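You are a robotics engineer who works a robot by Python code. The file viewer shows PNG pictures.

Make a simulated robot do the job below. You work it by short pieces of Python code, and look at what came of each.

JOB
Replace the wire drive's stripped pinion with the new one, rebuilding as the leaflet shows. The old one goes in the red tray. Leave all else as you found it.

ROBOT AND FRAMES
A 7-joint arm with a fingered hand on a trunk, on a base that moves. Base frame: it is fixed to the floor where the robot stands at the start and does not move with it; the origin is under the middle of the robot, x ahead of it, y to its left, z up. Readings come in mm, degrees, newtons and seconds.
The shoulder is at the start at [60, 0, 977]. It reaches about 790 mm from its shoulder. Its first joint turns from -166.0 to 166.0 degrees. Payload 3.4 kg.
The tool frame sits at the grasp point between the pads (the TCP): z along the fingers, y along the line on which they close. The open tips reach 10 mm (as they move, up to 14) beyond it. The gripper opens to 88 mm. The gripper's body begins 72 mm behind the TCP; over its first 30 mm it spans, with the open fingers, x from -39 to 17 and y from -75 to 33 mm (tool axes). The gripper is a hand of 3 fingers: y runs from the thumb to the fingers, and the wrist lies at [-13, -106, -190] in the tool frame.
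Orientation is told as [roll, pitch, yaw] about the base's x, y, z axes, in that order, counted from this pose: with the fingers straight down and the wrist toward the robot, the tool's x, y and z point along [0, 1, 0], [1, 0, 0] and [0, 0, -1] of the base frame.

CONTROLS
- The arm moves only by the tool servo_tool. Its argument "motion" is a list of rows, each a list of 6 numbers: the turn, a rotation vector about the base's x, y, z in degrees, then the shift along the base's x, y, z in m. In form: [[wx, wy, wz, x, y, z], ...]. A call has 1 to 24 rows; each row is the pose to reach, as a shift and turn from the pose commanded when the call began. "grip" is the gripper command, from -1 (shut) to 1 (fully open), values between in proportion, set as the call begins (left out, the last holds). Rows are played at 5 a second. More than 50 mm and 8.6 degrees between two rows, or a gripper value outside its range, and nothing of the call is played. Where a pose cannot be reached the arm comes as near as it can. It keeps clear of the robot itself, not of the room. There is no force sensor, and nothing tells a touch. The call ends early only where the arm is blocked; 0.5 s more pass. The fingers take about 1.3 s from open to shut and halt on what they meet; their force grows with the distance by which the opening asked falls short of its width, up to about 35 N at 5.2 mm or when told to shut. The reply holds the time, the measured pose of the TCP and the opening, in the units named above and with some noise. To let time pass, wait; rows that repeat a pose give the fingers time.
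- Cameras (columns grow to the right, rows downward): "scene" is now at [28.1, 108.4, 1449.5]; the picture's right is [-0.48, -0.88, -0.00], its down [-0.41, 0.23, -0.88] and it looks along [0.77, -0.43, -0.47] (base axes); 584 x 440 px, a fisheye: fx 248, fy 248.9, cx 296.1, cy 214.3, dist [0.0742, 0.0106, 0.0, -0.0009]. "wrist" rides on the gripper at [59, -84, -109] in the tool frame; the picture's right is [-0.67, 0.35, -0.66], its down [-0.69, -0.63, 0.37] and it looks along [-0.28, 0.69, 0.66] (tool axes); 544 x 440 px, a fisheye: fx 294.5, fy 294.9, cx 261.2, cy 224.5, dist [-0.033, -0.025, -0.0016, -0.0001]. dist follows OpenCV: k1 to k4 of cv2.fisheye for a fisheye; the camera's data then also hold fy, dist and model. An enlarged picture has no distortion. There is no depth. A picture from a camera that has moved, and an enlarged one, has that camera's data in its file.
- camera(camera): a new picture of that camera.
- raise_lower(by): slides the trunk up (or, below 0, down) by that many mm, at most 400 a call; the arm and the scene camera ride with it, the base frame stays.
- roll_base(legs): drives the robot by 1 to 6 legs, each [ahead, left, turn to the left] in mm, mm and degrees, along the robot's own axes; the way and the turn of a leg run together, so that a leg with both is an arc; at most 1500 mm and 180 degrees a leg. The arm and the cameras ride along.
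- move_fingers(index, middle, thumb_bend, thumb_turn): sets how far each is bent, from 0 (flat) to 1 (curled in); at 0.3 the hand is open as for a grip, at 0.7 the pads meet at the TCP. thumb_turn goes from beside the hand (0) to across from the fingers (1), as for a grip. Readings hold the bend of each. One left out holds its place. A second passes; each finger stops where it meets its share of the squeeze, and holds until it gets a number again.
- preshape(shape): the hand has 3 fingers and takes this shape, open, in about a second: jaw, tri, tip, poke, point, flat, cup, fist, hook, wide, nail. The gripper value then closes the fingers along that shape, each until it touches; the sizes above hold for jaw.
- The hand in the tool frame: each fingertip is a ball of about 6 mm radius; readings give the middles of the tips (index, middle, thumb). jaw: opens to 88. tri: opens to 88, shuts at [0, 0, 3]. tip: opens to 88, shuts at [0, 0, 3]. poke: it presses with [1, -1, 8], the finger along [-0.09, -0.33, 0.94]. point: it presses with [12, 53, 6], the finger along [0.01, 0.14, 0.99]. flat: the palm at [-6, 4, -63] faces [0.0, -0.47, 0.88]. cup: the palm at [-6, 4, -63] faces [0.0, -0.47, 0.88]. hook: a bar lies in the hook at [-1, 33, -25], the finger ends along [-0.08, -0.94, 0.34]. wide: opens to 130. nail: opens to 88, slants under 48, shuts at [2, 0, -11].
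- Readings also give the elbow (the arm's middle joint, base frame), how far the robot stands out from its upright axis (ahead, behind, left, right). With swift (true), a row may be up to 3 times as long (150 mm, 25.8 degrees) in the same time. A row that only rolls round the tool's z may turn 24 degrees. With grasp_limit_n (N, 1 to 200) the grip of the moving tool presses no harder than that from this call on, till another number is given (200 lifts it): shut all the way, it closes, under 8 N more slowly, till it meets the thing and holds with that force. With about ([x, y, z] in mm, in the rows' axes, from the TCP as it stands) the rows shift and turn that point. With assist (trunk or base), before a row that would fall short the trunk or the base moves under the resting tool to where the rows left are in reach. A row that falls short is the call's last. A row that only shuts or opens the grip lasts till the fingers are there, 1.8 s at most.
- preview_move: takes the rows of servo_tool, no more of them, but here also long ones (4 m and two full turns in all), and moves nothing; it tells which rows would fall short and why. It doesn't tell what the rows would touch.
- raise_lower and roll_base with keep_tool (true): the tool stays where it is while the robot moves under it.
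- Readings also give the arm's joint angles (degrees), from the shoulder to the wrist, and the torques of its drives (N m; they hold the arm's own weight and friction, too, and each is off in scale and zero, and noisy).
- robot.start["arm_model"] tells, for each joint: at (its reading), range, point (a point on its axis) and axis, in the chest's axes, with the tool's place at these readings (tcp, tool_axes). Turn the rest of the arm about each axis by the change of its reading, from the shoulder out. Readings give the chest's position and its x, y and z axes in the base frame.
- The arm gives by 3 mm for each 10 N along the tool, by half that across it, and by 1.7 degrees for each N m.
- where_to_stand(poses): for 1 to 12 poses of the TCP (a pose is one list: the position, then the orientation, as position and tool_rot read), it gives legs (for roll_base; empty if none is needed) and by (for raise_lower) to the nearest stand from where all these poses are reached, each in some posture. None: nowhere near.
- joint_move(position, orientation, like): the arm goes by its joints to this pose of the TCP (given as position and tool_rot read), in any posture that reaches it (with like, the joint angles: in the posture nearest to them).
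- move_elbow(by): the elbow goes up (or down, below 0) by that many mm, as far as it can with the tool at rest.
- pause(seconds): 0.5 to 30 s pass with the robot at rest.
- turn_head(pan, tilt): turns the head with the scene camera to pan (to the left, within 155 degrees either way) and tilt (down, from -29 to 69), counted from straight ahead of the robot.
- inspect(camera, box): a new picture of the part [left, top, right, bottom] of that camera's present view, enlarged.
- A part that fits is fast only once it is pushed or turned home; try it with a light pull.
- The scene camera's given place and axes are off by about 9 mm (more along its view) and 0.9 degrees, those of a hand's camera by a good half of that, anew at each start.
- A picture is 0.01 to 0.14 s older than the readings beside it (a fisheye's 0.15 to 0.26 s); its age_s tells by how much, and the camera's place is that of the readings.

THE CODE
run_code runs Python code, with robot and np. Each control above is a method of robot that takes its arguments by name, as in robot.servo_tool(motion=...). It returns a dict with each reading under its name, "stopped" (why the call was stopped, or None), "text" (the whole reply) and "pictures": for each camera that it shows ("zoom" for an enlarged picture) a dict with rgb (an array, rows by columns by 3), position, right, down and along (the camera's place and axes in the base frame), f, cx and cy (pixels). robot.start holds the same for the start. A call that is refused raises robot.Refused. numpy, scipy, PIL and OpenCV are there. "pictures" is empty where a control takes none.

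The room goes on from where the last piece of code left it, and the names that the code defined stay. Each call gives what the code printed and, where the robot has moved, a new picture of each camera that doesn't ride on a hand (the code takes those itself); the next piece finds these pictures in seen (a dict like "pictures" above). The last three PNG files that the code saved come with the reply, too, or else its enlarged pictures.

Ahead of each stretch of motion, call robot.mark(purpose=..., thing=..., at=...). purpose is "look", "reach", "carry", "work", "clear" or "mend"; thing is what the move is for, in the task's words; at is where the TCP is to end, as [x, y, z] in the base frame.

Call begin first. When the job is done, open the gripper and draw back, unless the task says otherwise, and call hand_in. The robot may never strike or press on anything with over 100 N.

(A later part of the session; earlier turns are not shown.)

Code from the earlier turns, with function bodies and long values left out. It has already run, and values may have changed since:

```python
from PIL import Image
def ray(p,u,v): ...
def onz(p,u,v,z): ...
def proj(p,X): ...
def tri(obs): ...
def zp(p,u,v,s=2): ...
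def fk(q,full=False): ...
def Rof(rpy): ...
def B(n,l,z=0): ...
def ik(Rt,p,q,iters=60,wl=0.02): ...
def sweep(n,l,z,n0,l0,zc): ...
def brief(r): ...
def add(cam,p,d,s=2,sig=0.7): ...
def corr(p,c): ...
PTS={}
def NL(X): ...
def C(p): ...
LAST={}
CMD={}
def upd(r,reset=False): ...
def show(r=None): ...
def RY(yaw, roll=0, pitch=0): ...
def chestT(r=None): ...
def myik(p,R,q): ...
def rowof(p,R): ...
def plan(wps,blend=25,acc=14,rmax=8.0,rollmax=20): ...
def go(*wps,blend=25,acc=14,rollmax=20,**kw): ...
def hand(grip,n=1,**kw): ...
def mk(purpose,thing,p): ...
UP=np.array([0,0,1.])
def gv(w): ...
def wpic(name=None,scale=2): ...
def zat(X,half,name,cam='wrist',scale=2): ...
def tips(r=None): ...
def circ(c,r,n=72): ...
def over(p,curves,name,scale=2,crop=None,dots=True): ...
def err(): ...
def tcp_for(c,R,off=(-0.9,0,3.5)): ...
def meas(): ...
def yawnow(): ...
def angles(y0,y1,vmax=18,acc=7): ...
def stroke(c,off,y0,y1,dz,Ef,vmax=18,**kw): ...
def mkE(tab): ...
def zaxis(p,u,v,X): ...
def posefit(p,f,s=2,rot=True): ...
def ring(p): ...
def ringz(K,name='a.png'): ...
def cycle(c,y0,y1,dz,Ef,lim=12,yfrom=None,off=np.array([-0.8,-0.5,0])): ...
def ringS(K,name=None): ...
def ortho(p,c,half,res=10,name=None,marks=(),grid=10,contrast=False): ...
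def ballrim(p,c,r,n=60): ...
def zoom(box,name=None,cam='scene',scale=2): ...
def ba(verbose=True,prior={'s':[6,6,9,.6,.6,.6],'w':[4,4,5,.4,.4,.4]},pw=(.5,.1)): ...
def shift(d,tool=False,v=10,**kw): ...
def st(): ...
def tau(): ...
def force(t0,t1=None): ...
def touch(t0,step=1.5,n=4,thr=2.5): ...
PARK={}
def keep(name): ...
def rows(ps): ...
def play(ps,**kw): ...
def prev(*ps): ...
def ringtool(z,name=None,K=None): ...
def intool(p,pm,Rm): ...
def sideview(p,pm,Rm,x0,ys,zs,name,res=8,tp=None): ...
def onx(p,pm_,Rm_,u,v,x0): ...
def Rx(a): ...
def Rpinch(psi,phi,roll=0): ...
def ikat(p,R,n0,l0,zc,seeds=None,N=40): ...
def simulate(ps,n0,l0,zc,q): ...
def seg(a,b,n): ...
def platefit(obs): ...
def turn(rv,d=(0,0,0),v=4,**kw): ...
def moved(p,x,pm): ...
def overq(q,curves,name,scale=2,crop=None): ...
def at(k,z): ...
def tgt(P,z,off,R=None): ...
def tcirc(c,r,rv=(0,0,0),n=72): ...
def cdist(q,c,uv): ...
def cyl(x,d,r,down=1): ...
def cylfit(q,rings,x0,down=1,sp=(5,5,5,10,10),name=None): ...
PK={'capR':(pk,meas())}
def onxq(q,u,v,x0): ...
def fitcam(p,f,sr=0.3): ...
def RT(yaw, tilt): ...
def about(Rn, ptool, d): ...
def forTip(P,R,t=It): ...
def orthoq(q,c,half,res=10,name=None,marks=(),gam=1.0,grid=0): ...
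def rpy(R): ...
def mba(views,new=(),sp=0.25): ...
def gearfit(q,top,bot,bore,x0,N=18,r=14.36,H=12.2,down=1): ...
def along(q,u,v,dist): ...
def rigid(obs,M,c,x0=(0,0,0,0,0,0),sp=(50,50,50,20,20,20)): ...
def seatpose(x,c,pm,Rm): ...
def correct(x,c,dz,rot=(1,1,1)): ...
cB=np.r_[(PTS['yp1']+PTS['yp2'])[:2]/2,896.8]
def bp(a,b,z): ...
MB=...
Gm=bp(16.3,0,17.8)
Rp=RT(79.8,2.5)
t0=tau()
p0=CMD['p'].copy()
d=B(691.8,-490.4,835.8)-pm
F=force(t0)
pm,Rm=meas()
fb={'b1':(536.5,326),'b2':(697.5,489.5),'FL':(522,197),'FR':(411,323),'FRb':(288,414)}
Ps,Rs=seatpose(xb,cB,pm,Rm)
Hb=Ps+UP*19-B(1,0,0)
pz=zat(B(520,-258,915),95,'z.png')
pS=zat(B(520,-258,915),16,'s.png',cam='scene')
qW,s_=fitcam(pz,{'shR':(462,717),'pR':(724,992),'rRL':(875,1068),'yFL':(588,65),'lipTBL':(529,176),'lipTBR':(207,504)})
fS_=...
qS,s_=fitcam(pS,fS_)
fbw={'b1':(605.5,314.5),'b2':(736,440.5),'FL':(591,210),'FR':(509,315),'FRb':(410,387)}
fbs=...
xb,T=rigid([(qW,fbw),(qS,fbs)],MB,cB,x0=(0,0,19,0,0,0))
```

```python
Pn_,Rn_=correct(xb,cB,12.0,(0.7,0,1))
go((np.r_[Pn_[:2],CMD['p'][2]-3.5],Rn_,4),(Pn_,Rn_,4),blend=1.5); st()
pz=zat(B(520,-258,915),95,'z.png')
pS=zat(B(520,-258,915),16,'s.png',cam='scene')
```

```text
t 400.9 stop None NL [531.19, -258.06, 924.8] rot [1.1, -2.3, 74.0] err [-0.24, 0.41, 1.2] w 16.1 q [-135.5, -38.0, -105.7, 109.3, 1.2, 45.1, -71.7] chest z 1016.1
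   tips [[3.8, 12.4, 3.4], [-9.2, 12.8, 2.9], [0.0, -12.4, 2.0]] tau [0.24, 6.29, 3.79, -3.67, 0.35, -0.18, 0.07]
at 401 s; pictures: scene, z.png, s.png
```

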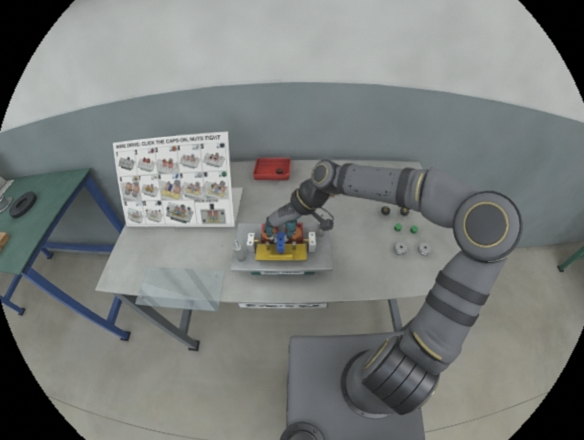

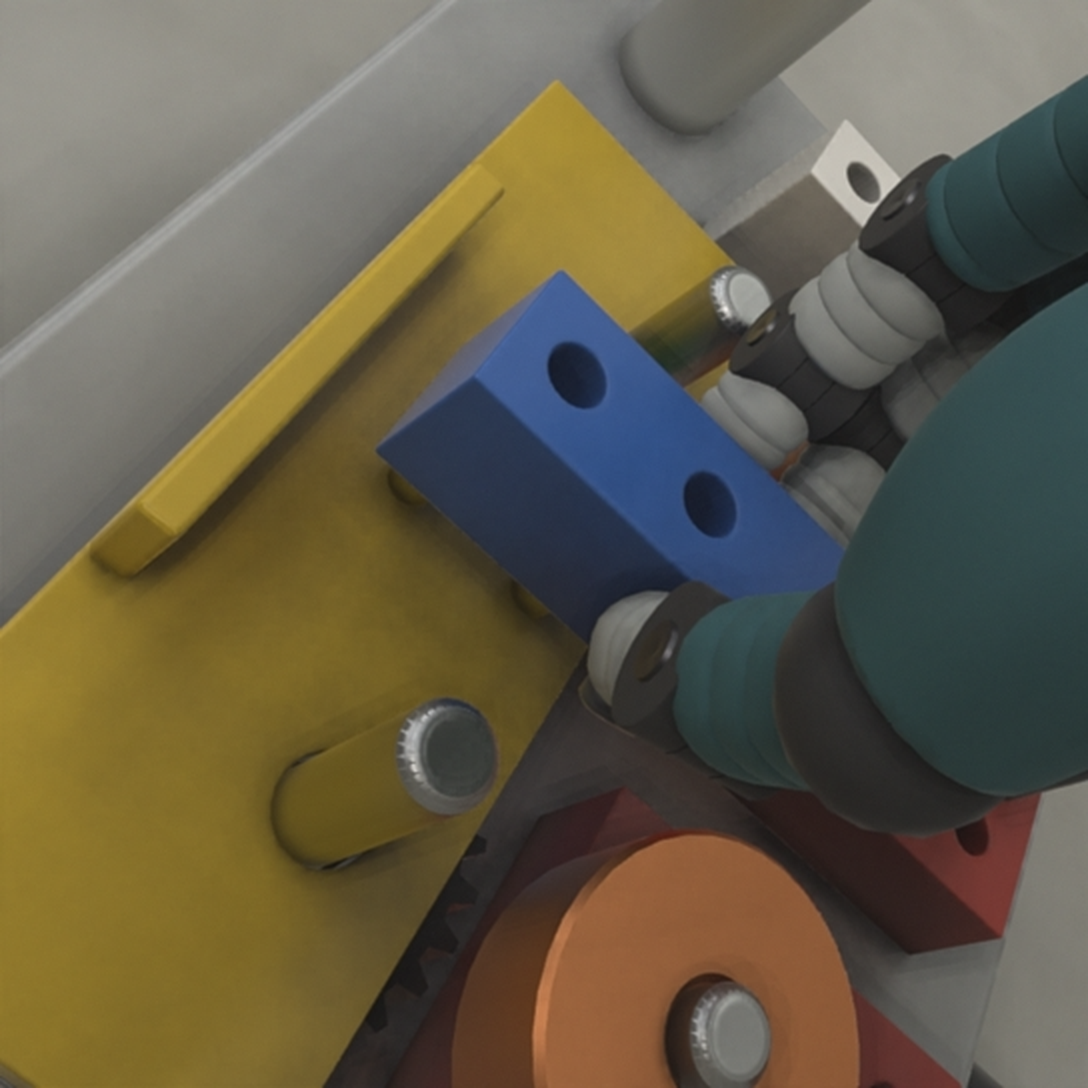

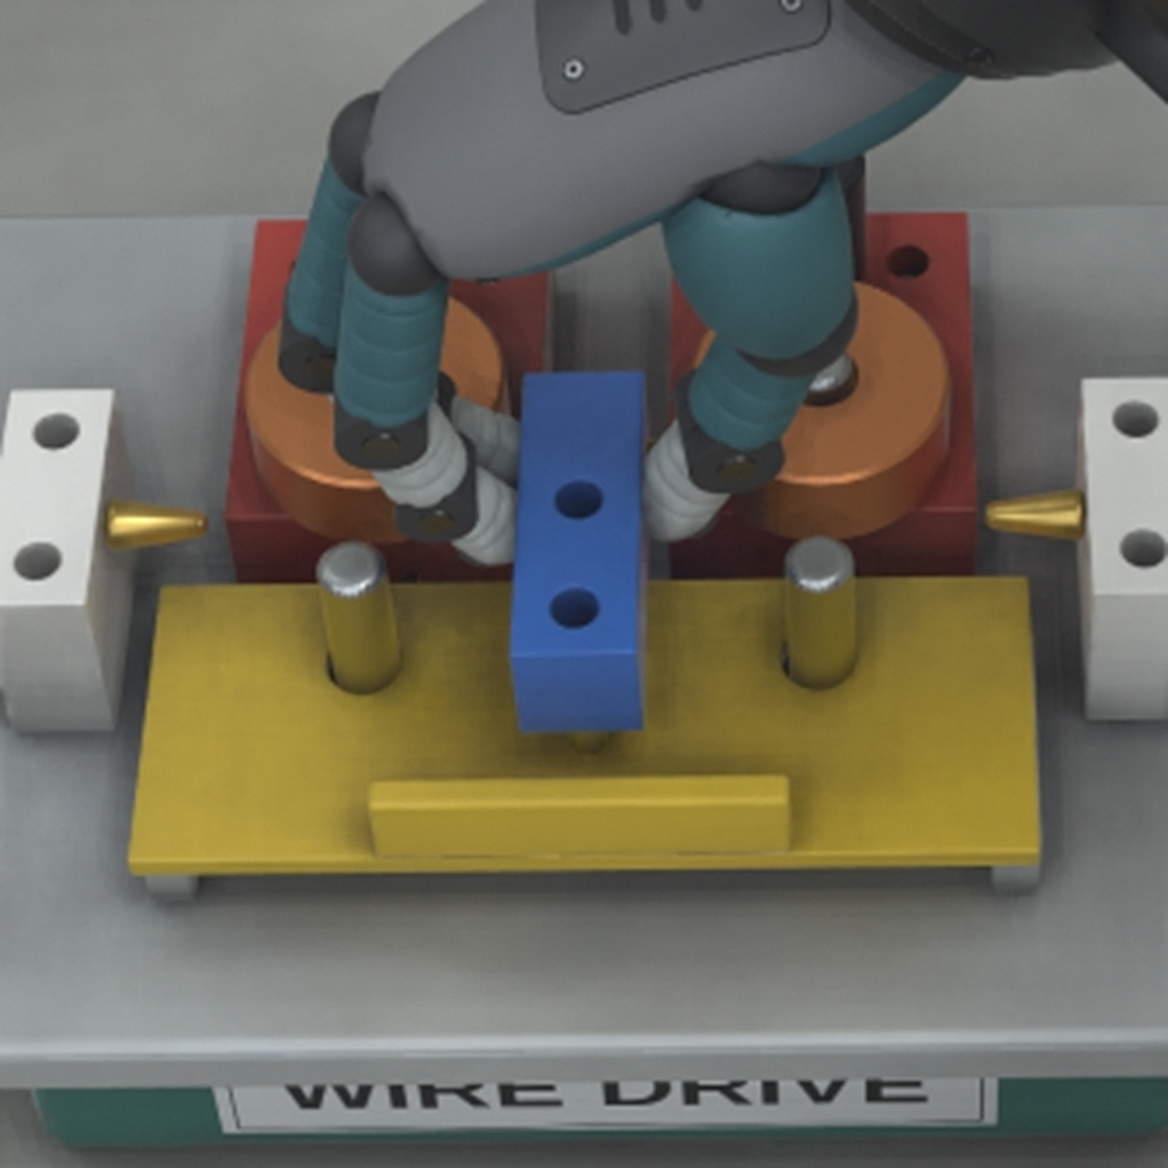

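```python
import inspect as _i
fbs={'b1':(574,608),'b2':(578,499),'FL':(510,656),'FR':(638,653),'BL':(524,375),'BR':(644,372),'FRb':(644,728),'FLb':(521,730)}
fbw={'b1':(577,375),'b2':(709,505),'FL':(562,269),'FR':(477,376),'FRb':(376,450)}
fw={'shR':(457,754),'pR':(733,1030),'yFL':(557,80),'lipTBL':(505,193),'lipTBR':(178,536),'wL1':(863,182)}
qS,s=fitcam(pS,fS_); print(np.round(s.x,2),np.round(s.fun,1))
qW,s=fitcam(pz,fw); print(np.round(s.x,2),np.round(s.fun,1))
xb,T=rigid([(qW,fbw),(qS,fbs)],MB,cB,x0=(0,0,12,0,0,0))
print(NL(cB),[ (k,NL(v)) for k,v in MB.items()])
print(NL(PTS['yp1']),NL(PTS['yp2']))
Image.fromarray(pS['rgb']).resize((pS['rgb'].shape[1]*2,pS['rgb'].shape[0]*2),Image.LANCZOS).save('a.png')
Image.fromarray(pz['rgb']).resize((pz['rgb'].shape[1]*2,pz['rgb'].shape[0]*2),Image.LANCZOS).save('b.png')
st()
```

```text
[-0.1  0.2 -0.1 -0.  -0.  -0. ] [ 0.3 -0.1 -0.  -0.2  0.2 -0.4 -0.2 -0.2 -0.3 -0.4  0.   0.8  0.3  0.4 -0.2  0.5  0.2 -0.4  0.6 -0.1 -0.6  0.5 -0.2 -0.3 -0.1 -0.  -0.1 -0.   0.1 -0. ]
[-1.3  0.3  3.  -0.2  0.3 -0.4] [-0.8  0.5 -0.1  0.6 -0.9  1.2  1.  -2.   1.  -0.6 -0.6  0.3 -0.6  1.1 -1.2 -0.4  0.1  1. ]
shift [0.25, -0.1, 13.32] rot(n,l,z) [-0.52, 0.42, 0.21] sd [0.07, 0.09, 0.09, 0.27, 0.18, 0.14] res [0.9, 0.0, 0.7, -2.5, -0.0, 0.7, -1.5, 0.4, -1.5, 1.7, 0.6, -1.5, 1.0, -0.4, 0.2, -2.4, -2.5, -1.7, 0.8, -0.8, -0.4, 0.0, -0.9, 2.4, -0.3, 2.6]
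[ 515.1 -257.4  896.8] [('b1', array([ 505.6, -257.5,  916.9])), ('b2', array([ 524.6, -257.3,  916.9])), ('FL', array([ 497.7, -248.7,  916.8])), ('FR', array([ 497.9, -266.4,  916.8])), ('BL', array([ 547.7, -248.2,  916.8])), ('BR', array([ 547.9, -265.9,  916.8])), ('FRb', array([ 497.9, -266.4,  896.8])), ('FLb', array([ 497.7, -248.7,  896.8]))]
[ 505.7 -257.5  906.2] [ 524.4 -257.3  906.5]
t 400.9 stop None NL [531.19, -258.06, 924.8] rot [1.1, -2.3, 74.0] err [-0.24, 0.41, 1.2] w 16.1 q [-135.5, -38.0, -105.7, 109.3, 1.2, 45.1, -71.7] chest z 1016.1
   tips [[3.8, 12.4, 3.4], [-9.2, 12.8, 2.9], [0.0, -12.4, 2.0]] tau [0.24, 6.29, 3.79, -3.67, 0.35, -0.18, 0.07]
at 401 s; pictures: a.png, b.png
```

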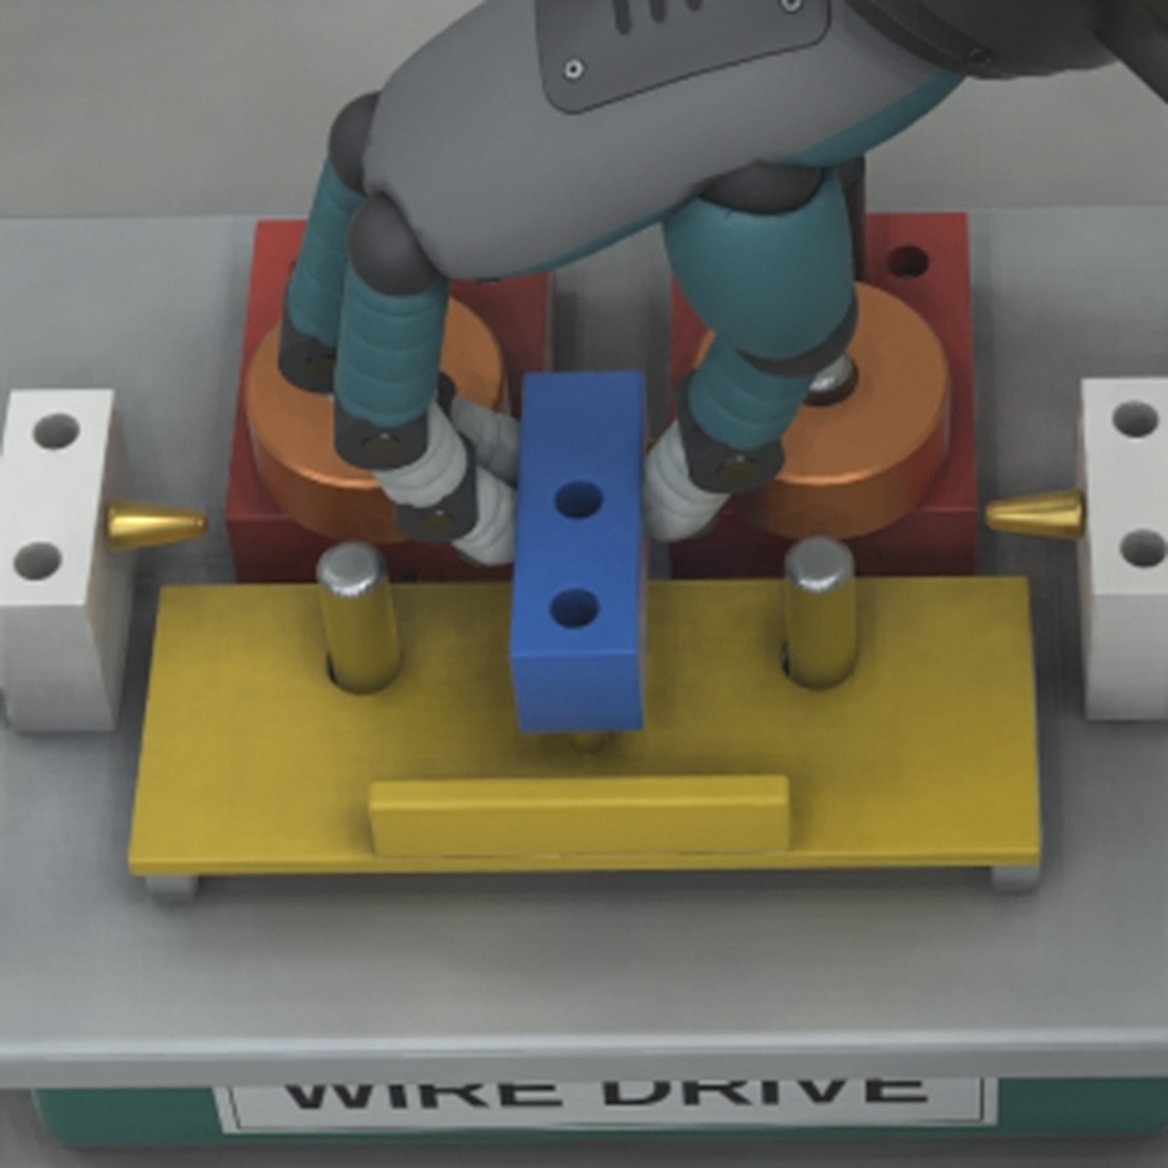

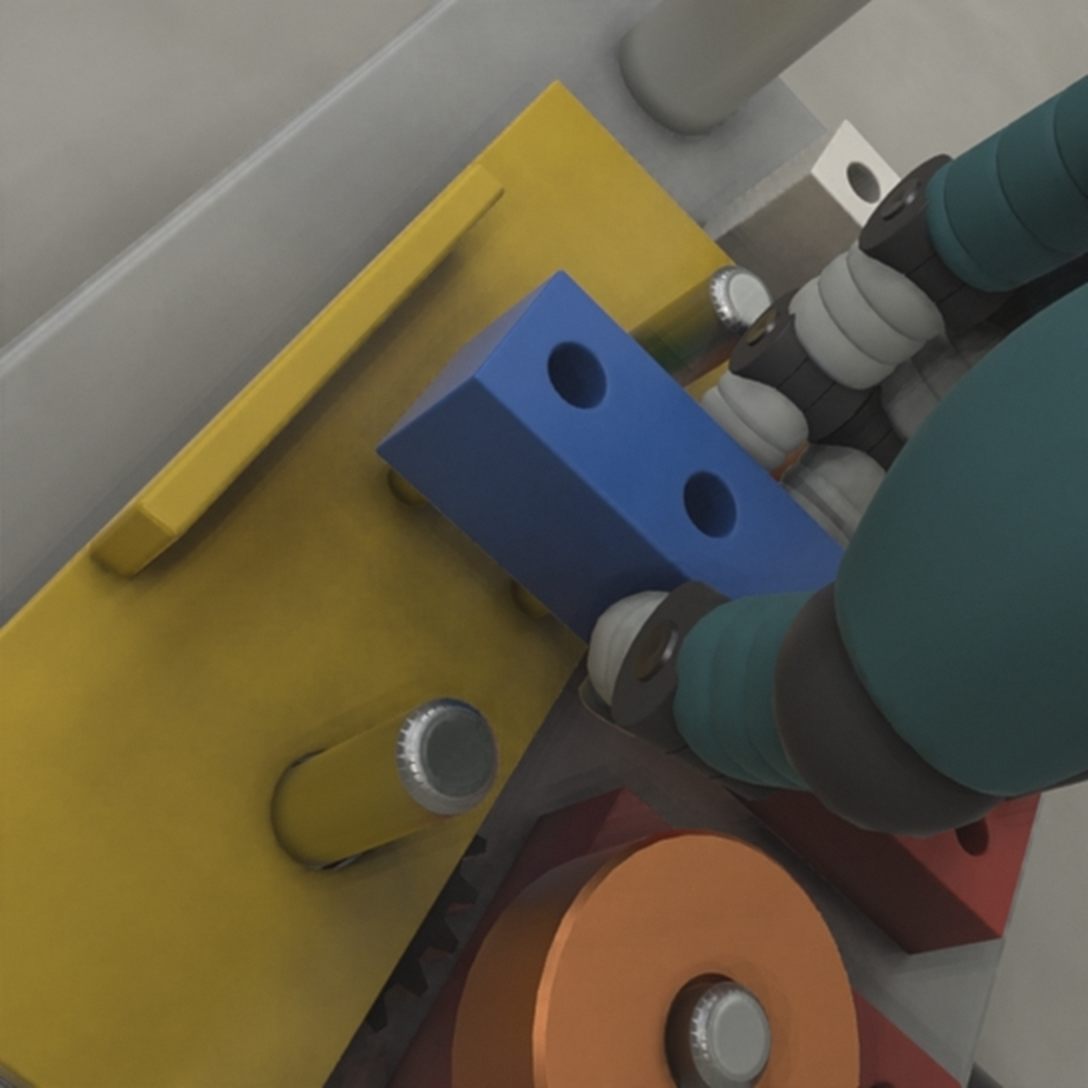

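```python
t0=tau()
mk('carry','blue guide',CMD['p']-UP*13.5)
shift((-0.2,0.1,-5.5),v=3); print(force(t0),NL(LAST['position']),NL(err()))
F=force(t0)
if F[2]<4:
    shift((0,0,-6),v=3); print(force(t0),NL(LAST['position']),NL(err()))
pz=zat(cB+UP*12,75,'b.png')
pS=zat(cB+UP*12,38,'a.png',cam='scene')
```

```text
[-0.3 -0.2  0.3] [ 530.6 -258.2  919.1] [-0.6  0.2  1. ]
[-1.9  0.3  2.5] [ 530.7 -259.   912.9] [-0.6 -0.6  0.8]
at 403 s; pictures: scene, b.png, a.png
```

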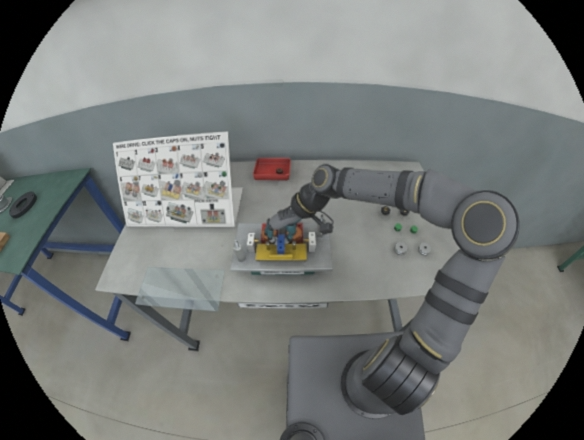

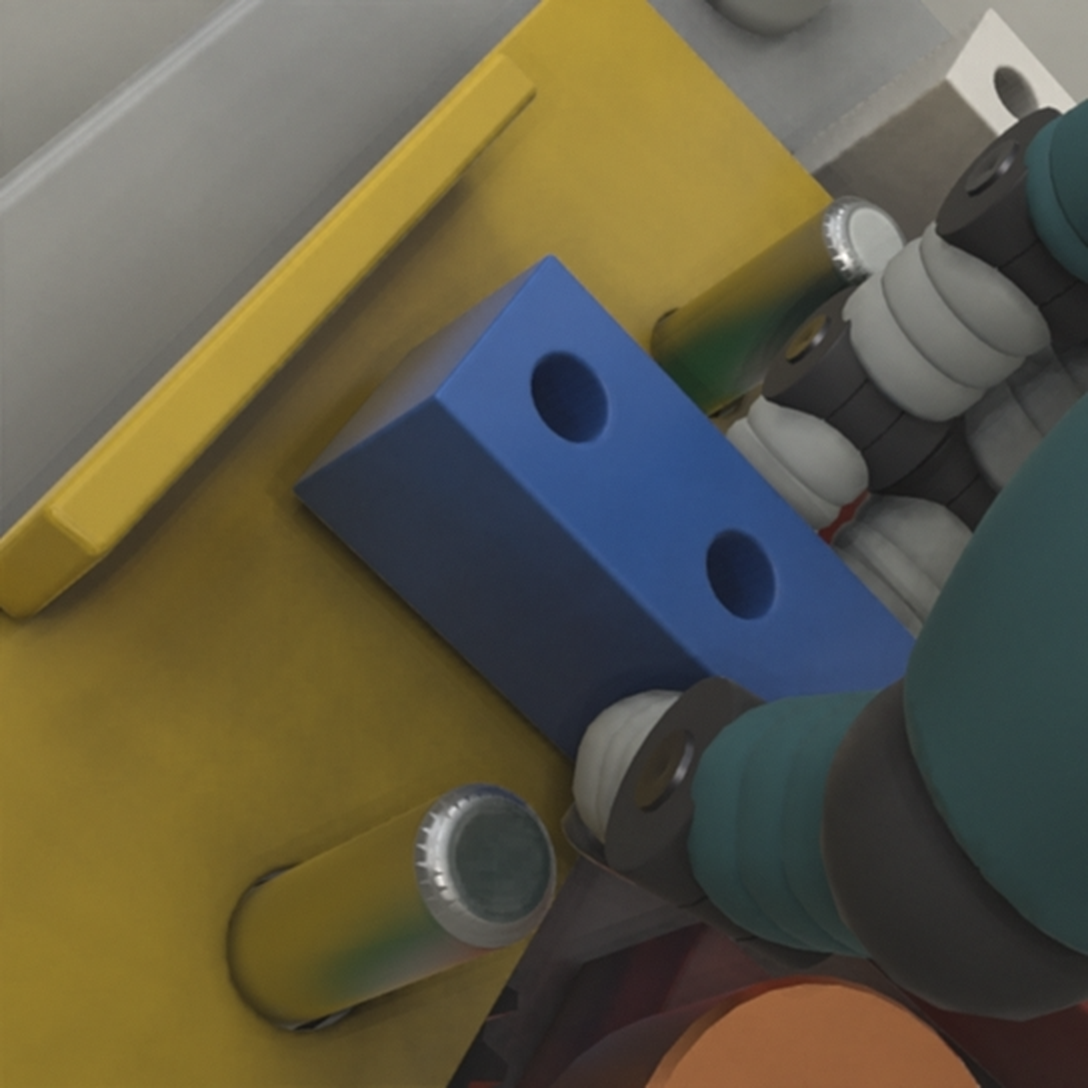

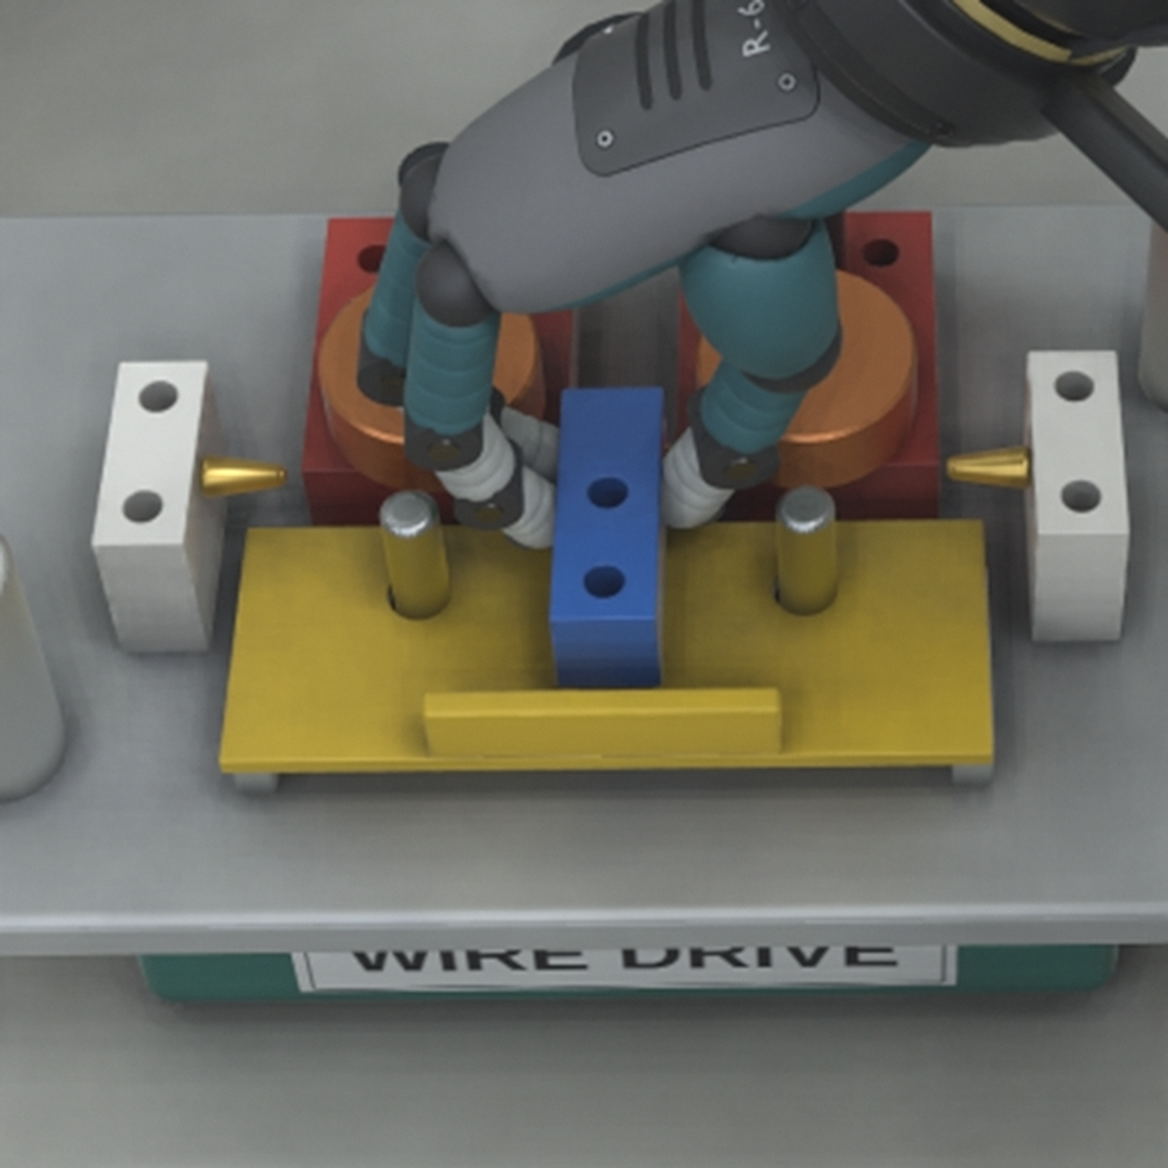

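```python
mk('work','blue guide',CMD['p']-UP*3)
touch(t0,step=1.5,n=3,thr=5.5)
pz=zat(cB+UP*12,75,'b.png')
pS=zat(cB+UP*12,38,'a.png',cam='scene')
```

```text
z 912.5 NL [ 530.1 -258.3] err [-1.1  0.1  1.9] F [-1.2 -0.1  3.3] 16.3
   z 912.2 NL [ 530.1 -258.1] err [-1.2  0.3  3.1] F [-1.9 -0.3  7. ] 16.4
at 403 s; pictures: scene, b.png, a.png
```

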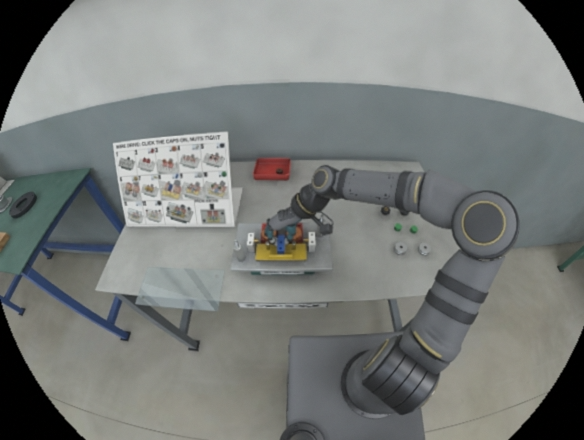

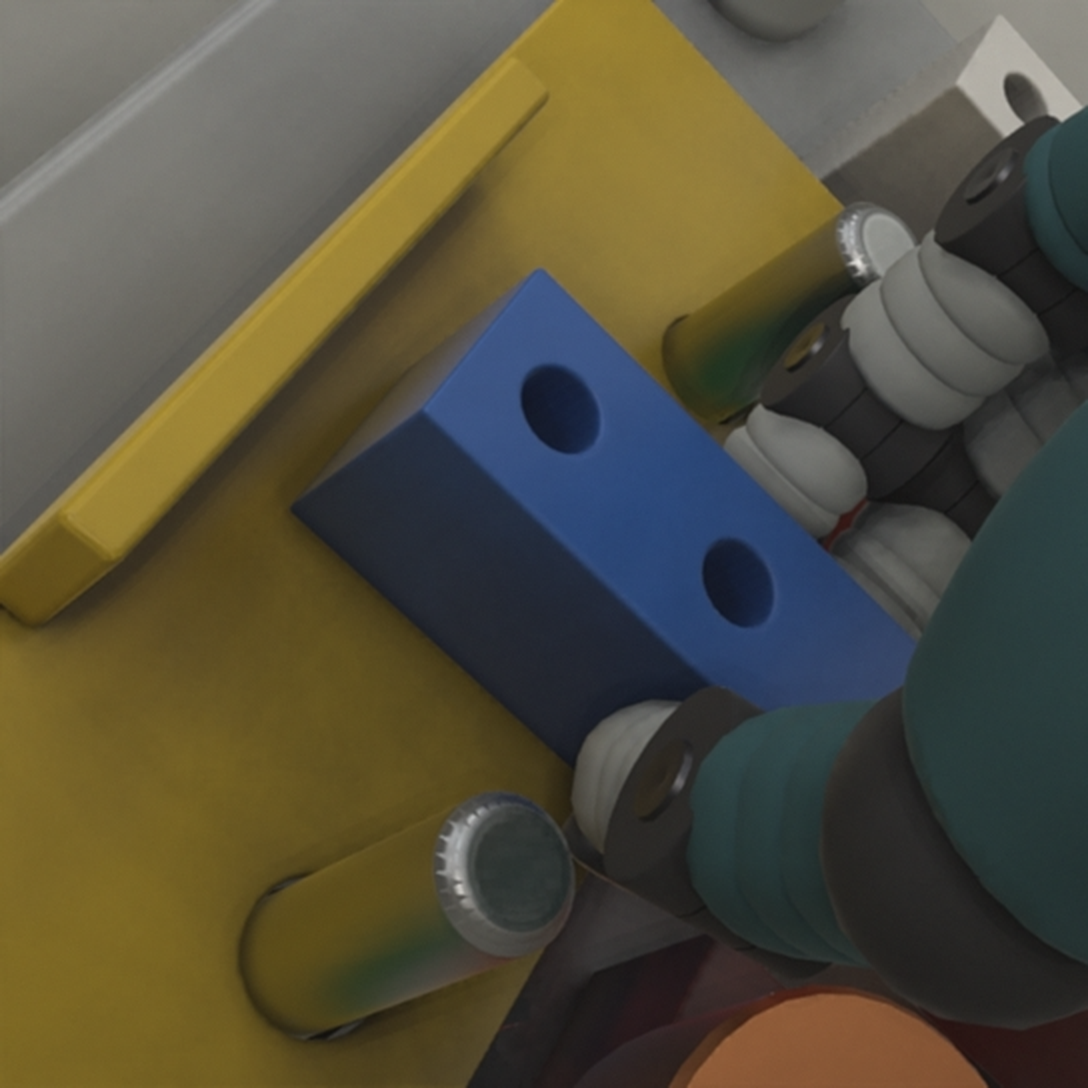

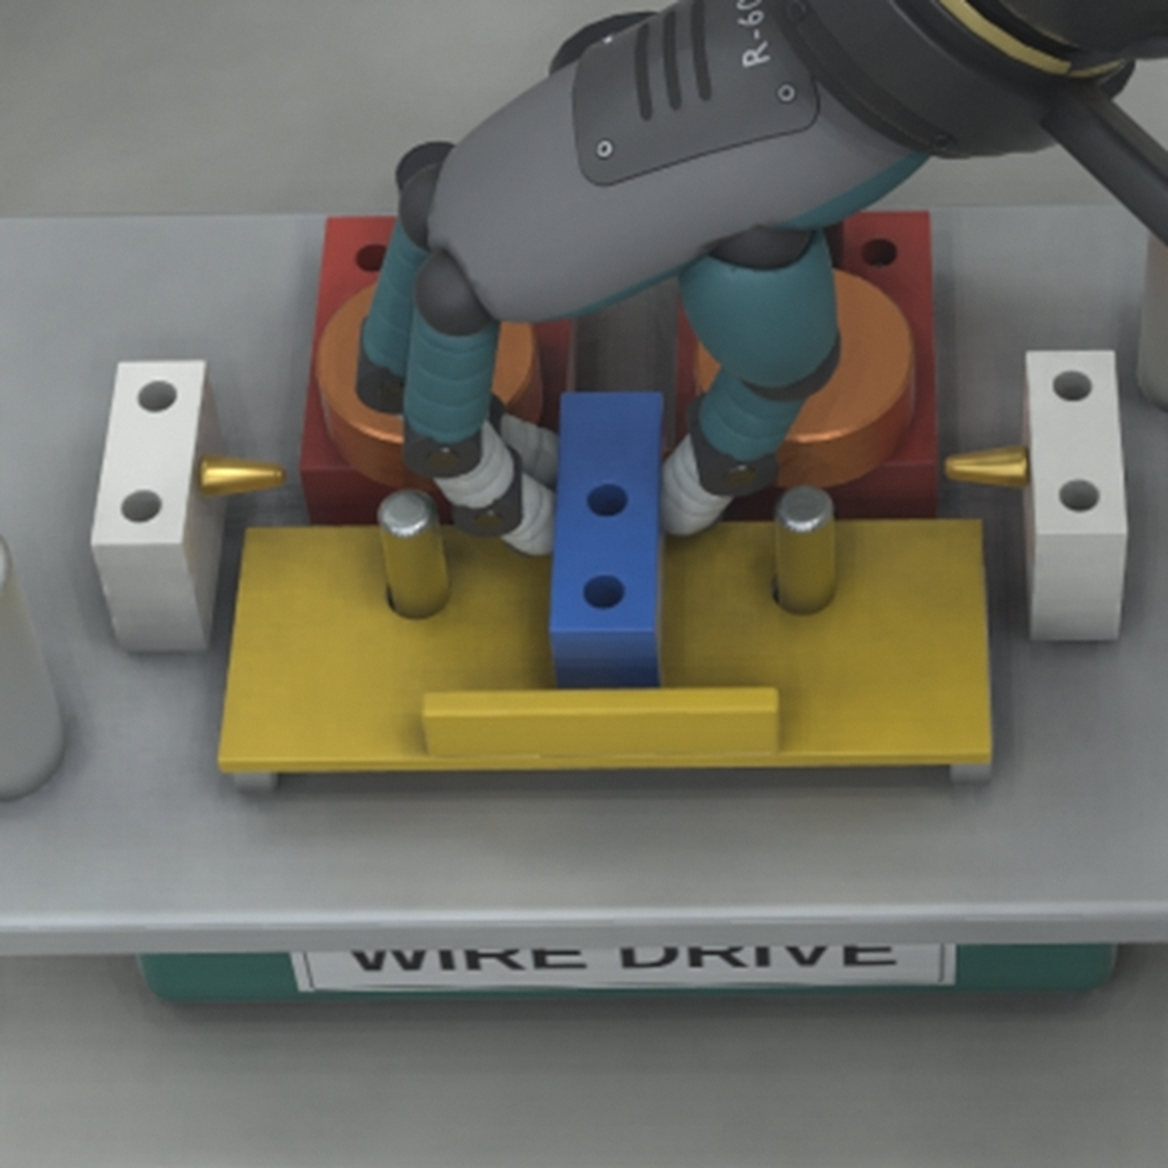

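```python
fS2={'wL1':(141,506),'wL2':(157,395),'wR2':(1072,385),'wR1':(1079,495),'rRR':(878,252),'shL':(407,511),'shR':(804,507),'yBL':(245,528),'yBR':(980,520),'yFL':(219,763),'yFR':(991,755)}
fbs={'b1':(603,591),'b2':(607,499),'FL':(550,630),'FR':(657,629),'BL':(562,393),'BR':(662,392)}
fbw={'b1':(560,408),'b2':(737,582),'FL':(541,268),'FR':(427,412),'FRb':(291,508)}
fw={'shR':(516,867),'lipTBL':(549,97),'lipTBR':(113,560),'wL1':(1026,99)}
qS,s=fitcam(pS,fS2); print(np.round(s.x,2),np.round(s.fun,1))
qW,s=fitcam(pz,fw); print(np.round(s.x,2),np.round(s.fun,1))
xb,T=rigid([(qW,fbw),(qS,fbs)],MB,cB)
for k in PARK: print(k,NL(PARK[k]['p']),NL(PARK[k]['cp']),rpy(PARK[k]['R']))
print({k:(list(v.keys()) if isinstance(v,dict) else [type(x) for x in v]) for k,v in PK.items()})
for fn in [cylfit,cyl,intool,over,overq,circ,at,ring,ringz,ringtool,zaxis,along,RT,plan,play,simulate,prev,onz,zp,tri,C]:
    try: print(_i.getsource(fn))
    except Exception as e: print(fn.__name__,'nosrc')
```

```text
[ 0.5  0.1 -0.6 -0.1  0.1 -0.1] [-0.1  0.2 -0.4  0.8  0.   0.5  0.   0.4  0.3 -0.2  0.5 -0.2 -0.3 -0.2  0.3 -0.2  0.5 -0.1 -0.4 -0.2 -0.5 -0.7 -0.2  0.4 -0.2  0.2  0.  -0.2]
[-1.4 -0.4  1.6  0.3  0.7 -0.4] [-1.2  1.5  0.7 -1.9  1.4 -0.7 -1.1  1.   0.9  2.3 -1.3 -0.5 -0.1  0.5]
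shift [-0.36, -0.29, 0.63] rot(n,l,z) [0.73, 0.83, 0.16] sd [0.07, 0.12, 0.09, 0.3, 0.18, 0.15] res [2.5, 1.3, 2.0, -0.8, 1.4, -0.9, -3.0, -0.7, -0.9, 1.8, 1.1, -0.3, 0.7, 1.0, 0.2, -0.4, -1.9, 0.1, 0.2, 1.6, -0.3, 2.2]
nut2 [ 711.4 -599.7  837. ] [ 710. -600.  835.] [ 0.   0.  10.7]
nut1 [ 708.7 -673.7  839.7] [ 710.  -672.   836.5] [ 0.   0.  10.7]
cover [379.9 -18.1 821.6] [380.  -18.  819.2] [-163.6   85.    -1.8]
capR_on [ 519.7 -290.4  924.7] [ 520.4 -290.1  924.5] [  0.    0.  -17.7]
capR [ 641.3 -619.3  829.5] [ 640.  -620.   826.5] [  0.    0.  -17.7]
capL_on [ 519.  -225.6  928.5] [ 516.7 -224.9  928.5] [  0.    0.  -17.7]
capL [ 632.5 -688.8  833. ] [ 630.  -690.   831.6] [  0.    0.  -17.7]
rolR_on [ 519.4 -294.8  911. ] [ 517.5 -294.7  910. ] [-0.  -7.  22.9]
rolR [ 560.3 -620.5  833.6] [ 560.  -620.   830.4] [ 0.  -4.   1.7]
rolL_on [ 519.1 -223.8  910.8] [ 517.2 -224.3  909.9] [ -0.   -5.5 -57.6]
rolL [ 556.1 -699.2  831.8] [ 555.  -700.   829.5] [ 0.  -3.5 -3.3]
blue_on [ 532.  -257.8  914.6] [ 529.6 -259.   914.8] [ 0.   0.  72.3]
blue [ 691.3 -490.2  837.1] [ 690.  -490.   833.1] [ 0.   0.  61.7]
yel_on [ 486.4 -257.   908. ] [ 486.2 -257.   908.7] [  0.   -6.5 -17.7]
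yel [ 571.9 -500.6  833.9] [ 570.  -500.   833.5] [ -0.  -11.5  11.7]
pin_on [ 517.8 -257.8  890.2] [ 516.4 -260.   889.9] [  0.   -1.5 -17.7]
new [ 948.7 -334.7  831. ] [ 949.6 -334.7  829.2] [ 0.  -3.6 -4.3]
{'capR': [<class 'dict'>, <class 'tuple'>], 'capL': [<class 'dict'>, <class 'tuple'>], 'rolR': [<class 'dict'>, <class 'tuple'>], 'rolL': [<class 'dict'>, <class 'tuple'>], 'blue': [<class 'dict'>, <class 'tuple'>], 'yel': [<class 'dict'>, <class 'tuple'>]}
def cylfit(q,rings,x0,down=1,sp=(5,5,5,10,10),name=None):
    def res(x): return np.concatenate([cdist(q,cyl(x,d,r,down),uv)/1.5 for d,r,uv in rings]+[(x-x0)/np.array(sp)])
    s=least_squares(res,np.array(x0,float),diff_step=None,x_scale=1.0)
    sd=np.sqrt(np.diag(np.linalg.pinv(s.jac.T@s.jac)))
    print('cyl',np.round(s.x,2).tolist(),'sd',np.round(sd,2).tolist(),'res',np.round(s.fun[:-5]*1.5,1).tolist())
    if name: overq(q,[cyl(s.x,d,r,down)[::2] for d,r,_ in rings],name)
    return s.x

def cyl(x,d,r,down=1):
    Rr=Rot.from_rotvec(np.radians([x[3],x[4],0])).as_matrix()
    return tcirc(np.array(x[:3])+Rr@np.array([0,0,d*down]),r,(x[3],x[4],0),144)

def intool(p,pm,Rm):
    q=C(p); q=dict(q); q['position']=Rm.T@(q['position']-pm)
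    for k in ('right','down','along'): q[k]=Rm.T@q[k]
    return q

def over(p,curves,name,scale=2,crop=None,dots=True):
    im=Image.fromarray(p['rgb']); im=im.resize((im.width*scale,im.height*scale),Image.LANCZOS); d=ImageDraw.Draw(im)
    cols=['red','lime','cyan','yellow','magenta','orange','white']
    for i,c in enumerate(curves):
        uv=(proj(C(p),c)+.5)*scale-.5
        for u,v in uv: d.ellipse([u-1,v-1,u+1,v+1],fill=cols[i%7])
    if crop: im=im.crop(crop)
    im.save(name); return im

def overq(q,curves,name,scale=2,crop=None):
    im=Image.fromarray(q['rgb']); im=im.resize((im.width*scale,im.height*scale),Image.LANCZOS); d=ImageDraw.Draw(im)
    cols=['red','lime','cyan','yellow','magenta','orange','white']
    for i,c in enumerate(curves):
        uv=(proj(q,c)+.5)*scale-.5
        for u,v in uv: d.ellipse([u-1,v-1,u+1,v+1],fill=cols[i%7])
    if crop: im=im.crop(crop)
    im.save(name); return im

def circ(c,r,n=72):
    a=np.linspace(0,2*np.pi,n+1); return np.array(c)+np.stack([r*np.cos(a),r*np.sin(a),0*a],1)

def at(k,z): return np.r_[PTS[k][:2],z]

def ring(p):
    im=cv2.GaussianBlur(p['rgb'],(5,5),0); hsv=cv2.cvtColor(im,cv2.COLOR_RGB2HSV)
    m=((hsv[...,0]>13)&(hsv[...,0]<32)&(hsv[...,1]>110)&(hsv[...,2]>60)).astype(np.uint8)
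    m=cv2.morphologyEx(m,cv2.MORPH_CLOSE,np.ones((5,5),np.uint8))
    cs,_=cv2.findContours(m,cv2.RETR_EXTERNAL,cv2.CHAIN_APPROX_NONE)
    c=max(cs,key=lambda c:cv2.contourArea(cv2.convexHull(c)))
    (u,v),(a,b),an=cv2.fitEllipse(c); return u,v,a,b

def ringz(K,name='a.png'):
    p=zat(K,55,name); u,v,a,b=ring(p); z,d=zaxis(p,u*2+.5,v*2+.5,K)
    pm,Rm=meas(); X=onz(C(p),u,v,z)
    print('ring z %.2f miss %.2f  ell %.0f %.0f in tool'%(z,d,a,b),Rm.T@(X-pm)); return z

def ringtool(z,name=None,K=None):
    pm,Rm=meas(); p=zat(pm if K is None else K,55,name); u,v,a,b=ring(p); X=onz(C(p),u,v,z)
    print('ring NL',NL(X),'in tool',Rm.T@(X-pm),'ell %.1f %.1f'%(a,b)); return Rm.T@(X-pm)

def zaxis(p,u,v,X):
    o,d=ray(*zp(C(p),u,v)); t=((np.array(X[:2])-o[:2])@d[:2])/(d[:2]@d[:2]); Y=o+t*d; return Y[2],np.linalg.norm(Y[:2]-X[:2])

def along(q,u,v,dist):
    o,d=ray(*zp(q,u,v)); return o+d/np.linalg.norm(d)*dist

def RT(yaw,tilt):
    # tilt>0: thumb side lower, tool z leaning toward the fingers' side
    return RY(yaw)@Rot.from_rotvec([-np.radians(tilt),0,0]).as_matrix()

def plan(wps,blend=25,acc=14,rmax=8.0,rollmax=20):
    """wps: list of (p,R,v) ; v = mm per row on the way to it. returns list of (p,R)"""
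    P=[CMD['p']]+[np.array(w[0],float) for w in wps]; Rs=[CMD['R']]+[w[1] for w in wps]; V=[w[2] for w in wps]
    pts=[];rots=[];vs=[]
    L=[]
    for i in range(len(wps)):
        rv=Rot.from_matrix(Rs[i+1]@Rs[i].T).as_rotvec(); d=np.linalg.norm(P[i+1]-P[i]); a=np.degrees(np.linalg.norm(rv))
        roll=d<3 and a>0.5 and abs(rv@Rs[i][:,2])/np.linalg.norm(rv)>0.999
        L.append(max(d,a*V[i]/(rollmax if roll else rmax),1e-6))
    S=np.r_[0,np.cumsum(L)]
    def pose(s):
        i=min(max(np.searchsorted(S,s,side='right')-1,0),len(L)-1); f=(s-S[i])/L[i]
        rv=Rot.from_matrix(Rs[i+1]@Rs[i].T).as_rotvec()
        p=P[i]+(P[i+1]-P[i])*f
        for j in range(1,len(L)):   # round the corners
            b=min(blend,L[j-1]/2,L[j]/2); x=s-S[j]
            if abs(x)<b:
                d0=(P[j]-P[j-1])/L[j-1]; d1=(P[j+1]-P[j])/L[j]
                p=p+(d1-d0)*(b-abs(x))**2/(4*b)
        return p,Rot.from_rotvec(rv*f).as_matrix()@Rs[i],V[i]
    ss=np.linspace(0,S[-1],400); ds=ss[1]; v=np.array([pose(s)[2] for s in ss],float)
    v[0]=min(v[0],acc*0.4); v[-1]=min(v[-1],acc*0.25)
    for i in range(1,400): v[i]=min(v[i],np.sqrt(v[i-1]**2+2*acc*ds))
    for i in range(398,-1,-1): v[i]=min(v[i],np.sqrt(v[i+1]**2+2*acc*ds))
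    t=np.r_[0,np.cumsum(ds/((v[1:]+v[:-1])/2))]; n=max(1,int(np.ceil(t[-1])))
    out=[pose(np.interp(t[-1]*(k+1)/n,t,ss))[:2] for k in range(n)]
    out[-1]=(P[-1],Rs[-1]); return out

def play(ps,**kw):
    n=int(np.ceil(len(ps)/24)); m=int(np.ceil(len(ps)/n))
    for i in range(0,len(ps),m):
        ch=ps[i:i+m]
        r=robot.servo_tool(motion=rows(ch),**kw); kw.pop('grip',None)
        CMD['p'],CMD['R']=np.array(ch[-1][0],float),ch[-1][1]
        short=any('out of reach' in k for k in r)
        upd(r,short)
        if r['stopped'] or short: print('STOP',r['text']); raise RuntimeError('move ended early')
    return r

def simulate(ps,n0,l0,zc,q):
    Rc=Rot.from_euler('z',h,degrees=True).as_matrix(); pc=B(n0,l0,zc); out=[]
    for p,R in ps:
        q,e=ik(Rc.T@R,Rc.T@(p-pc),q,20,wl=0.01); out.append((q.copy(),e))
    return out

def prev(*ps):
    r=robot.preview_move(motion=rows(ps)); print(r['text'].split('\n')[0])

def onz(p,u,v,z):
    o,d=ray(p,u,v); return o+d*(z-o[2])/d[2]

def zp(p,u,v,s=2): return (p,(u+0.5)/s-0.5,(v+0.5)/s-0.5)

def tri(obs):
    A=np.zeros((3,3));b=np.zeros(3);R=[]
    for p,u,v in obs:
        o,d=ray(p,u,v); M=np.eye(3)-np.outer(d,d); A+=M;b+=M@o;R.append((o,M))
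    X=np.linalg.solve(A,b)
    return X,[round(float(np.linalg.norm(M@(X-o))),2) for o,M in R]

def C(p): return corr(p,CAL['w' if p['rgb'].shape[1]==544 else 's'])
at 403 s; pictures: none, as the robot has not moved
```

```python
mk('clear','blue guide',CMD['p']+UP*60)
play([(CMD['p']+UP*1.5,CMD['R'])],grip=gv(21.5)); hand(gv(21.5))
shift((0,0,32),v=12)
pS=zat(cB+UP*12,38,'a.png',cam='scene')
pz=zat(cB+UP*12,75,'b.png')
p,(pm,Rm)=PK['rolR']
Image.fromarray(p['rgb']).resize((p['rgb'].shape[1]*2,p['rgb'].shape[0]*2),Image.LANCZOS).save('c.png')
st()
```

```text
t 406.0 stop None NL [530.66, -258.34, 941.3] rot [1.1, -2.3, 74.0] err [-0.58, 0.03, -1.3] w 21.9 q [-134.3, -35.6, -104.1, 108.2, 3.4, 47.6, -71.7] chest z 1016.7
   tips [[4.5, 15.4, 3.1], [-8.9, 15.5, 2.5], [-1.2, -16.7, 2.2]] tau [0.79, 6.87, 3.99, -4.05, 0.47, -0.01, 0.04]
at 406 s; pictures: scene, a.png, b.png, c.png
```

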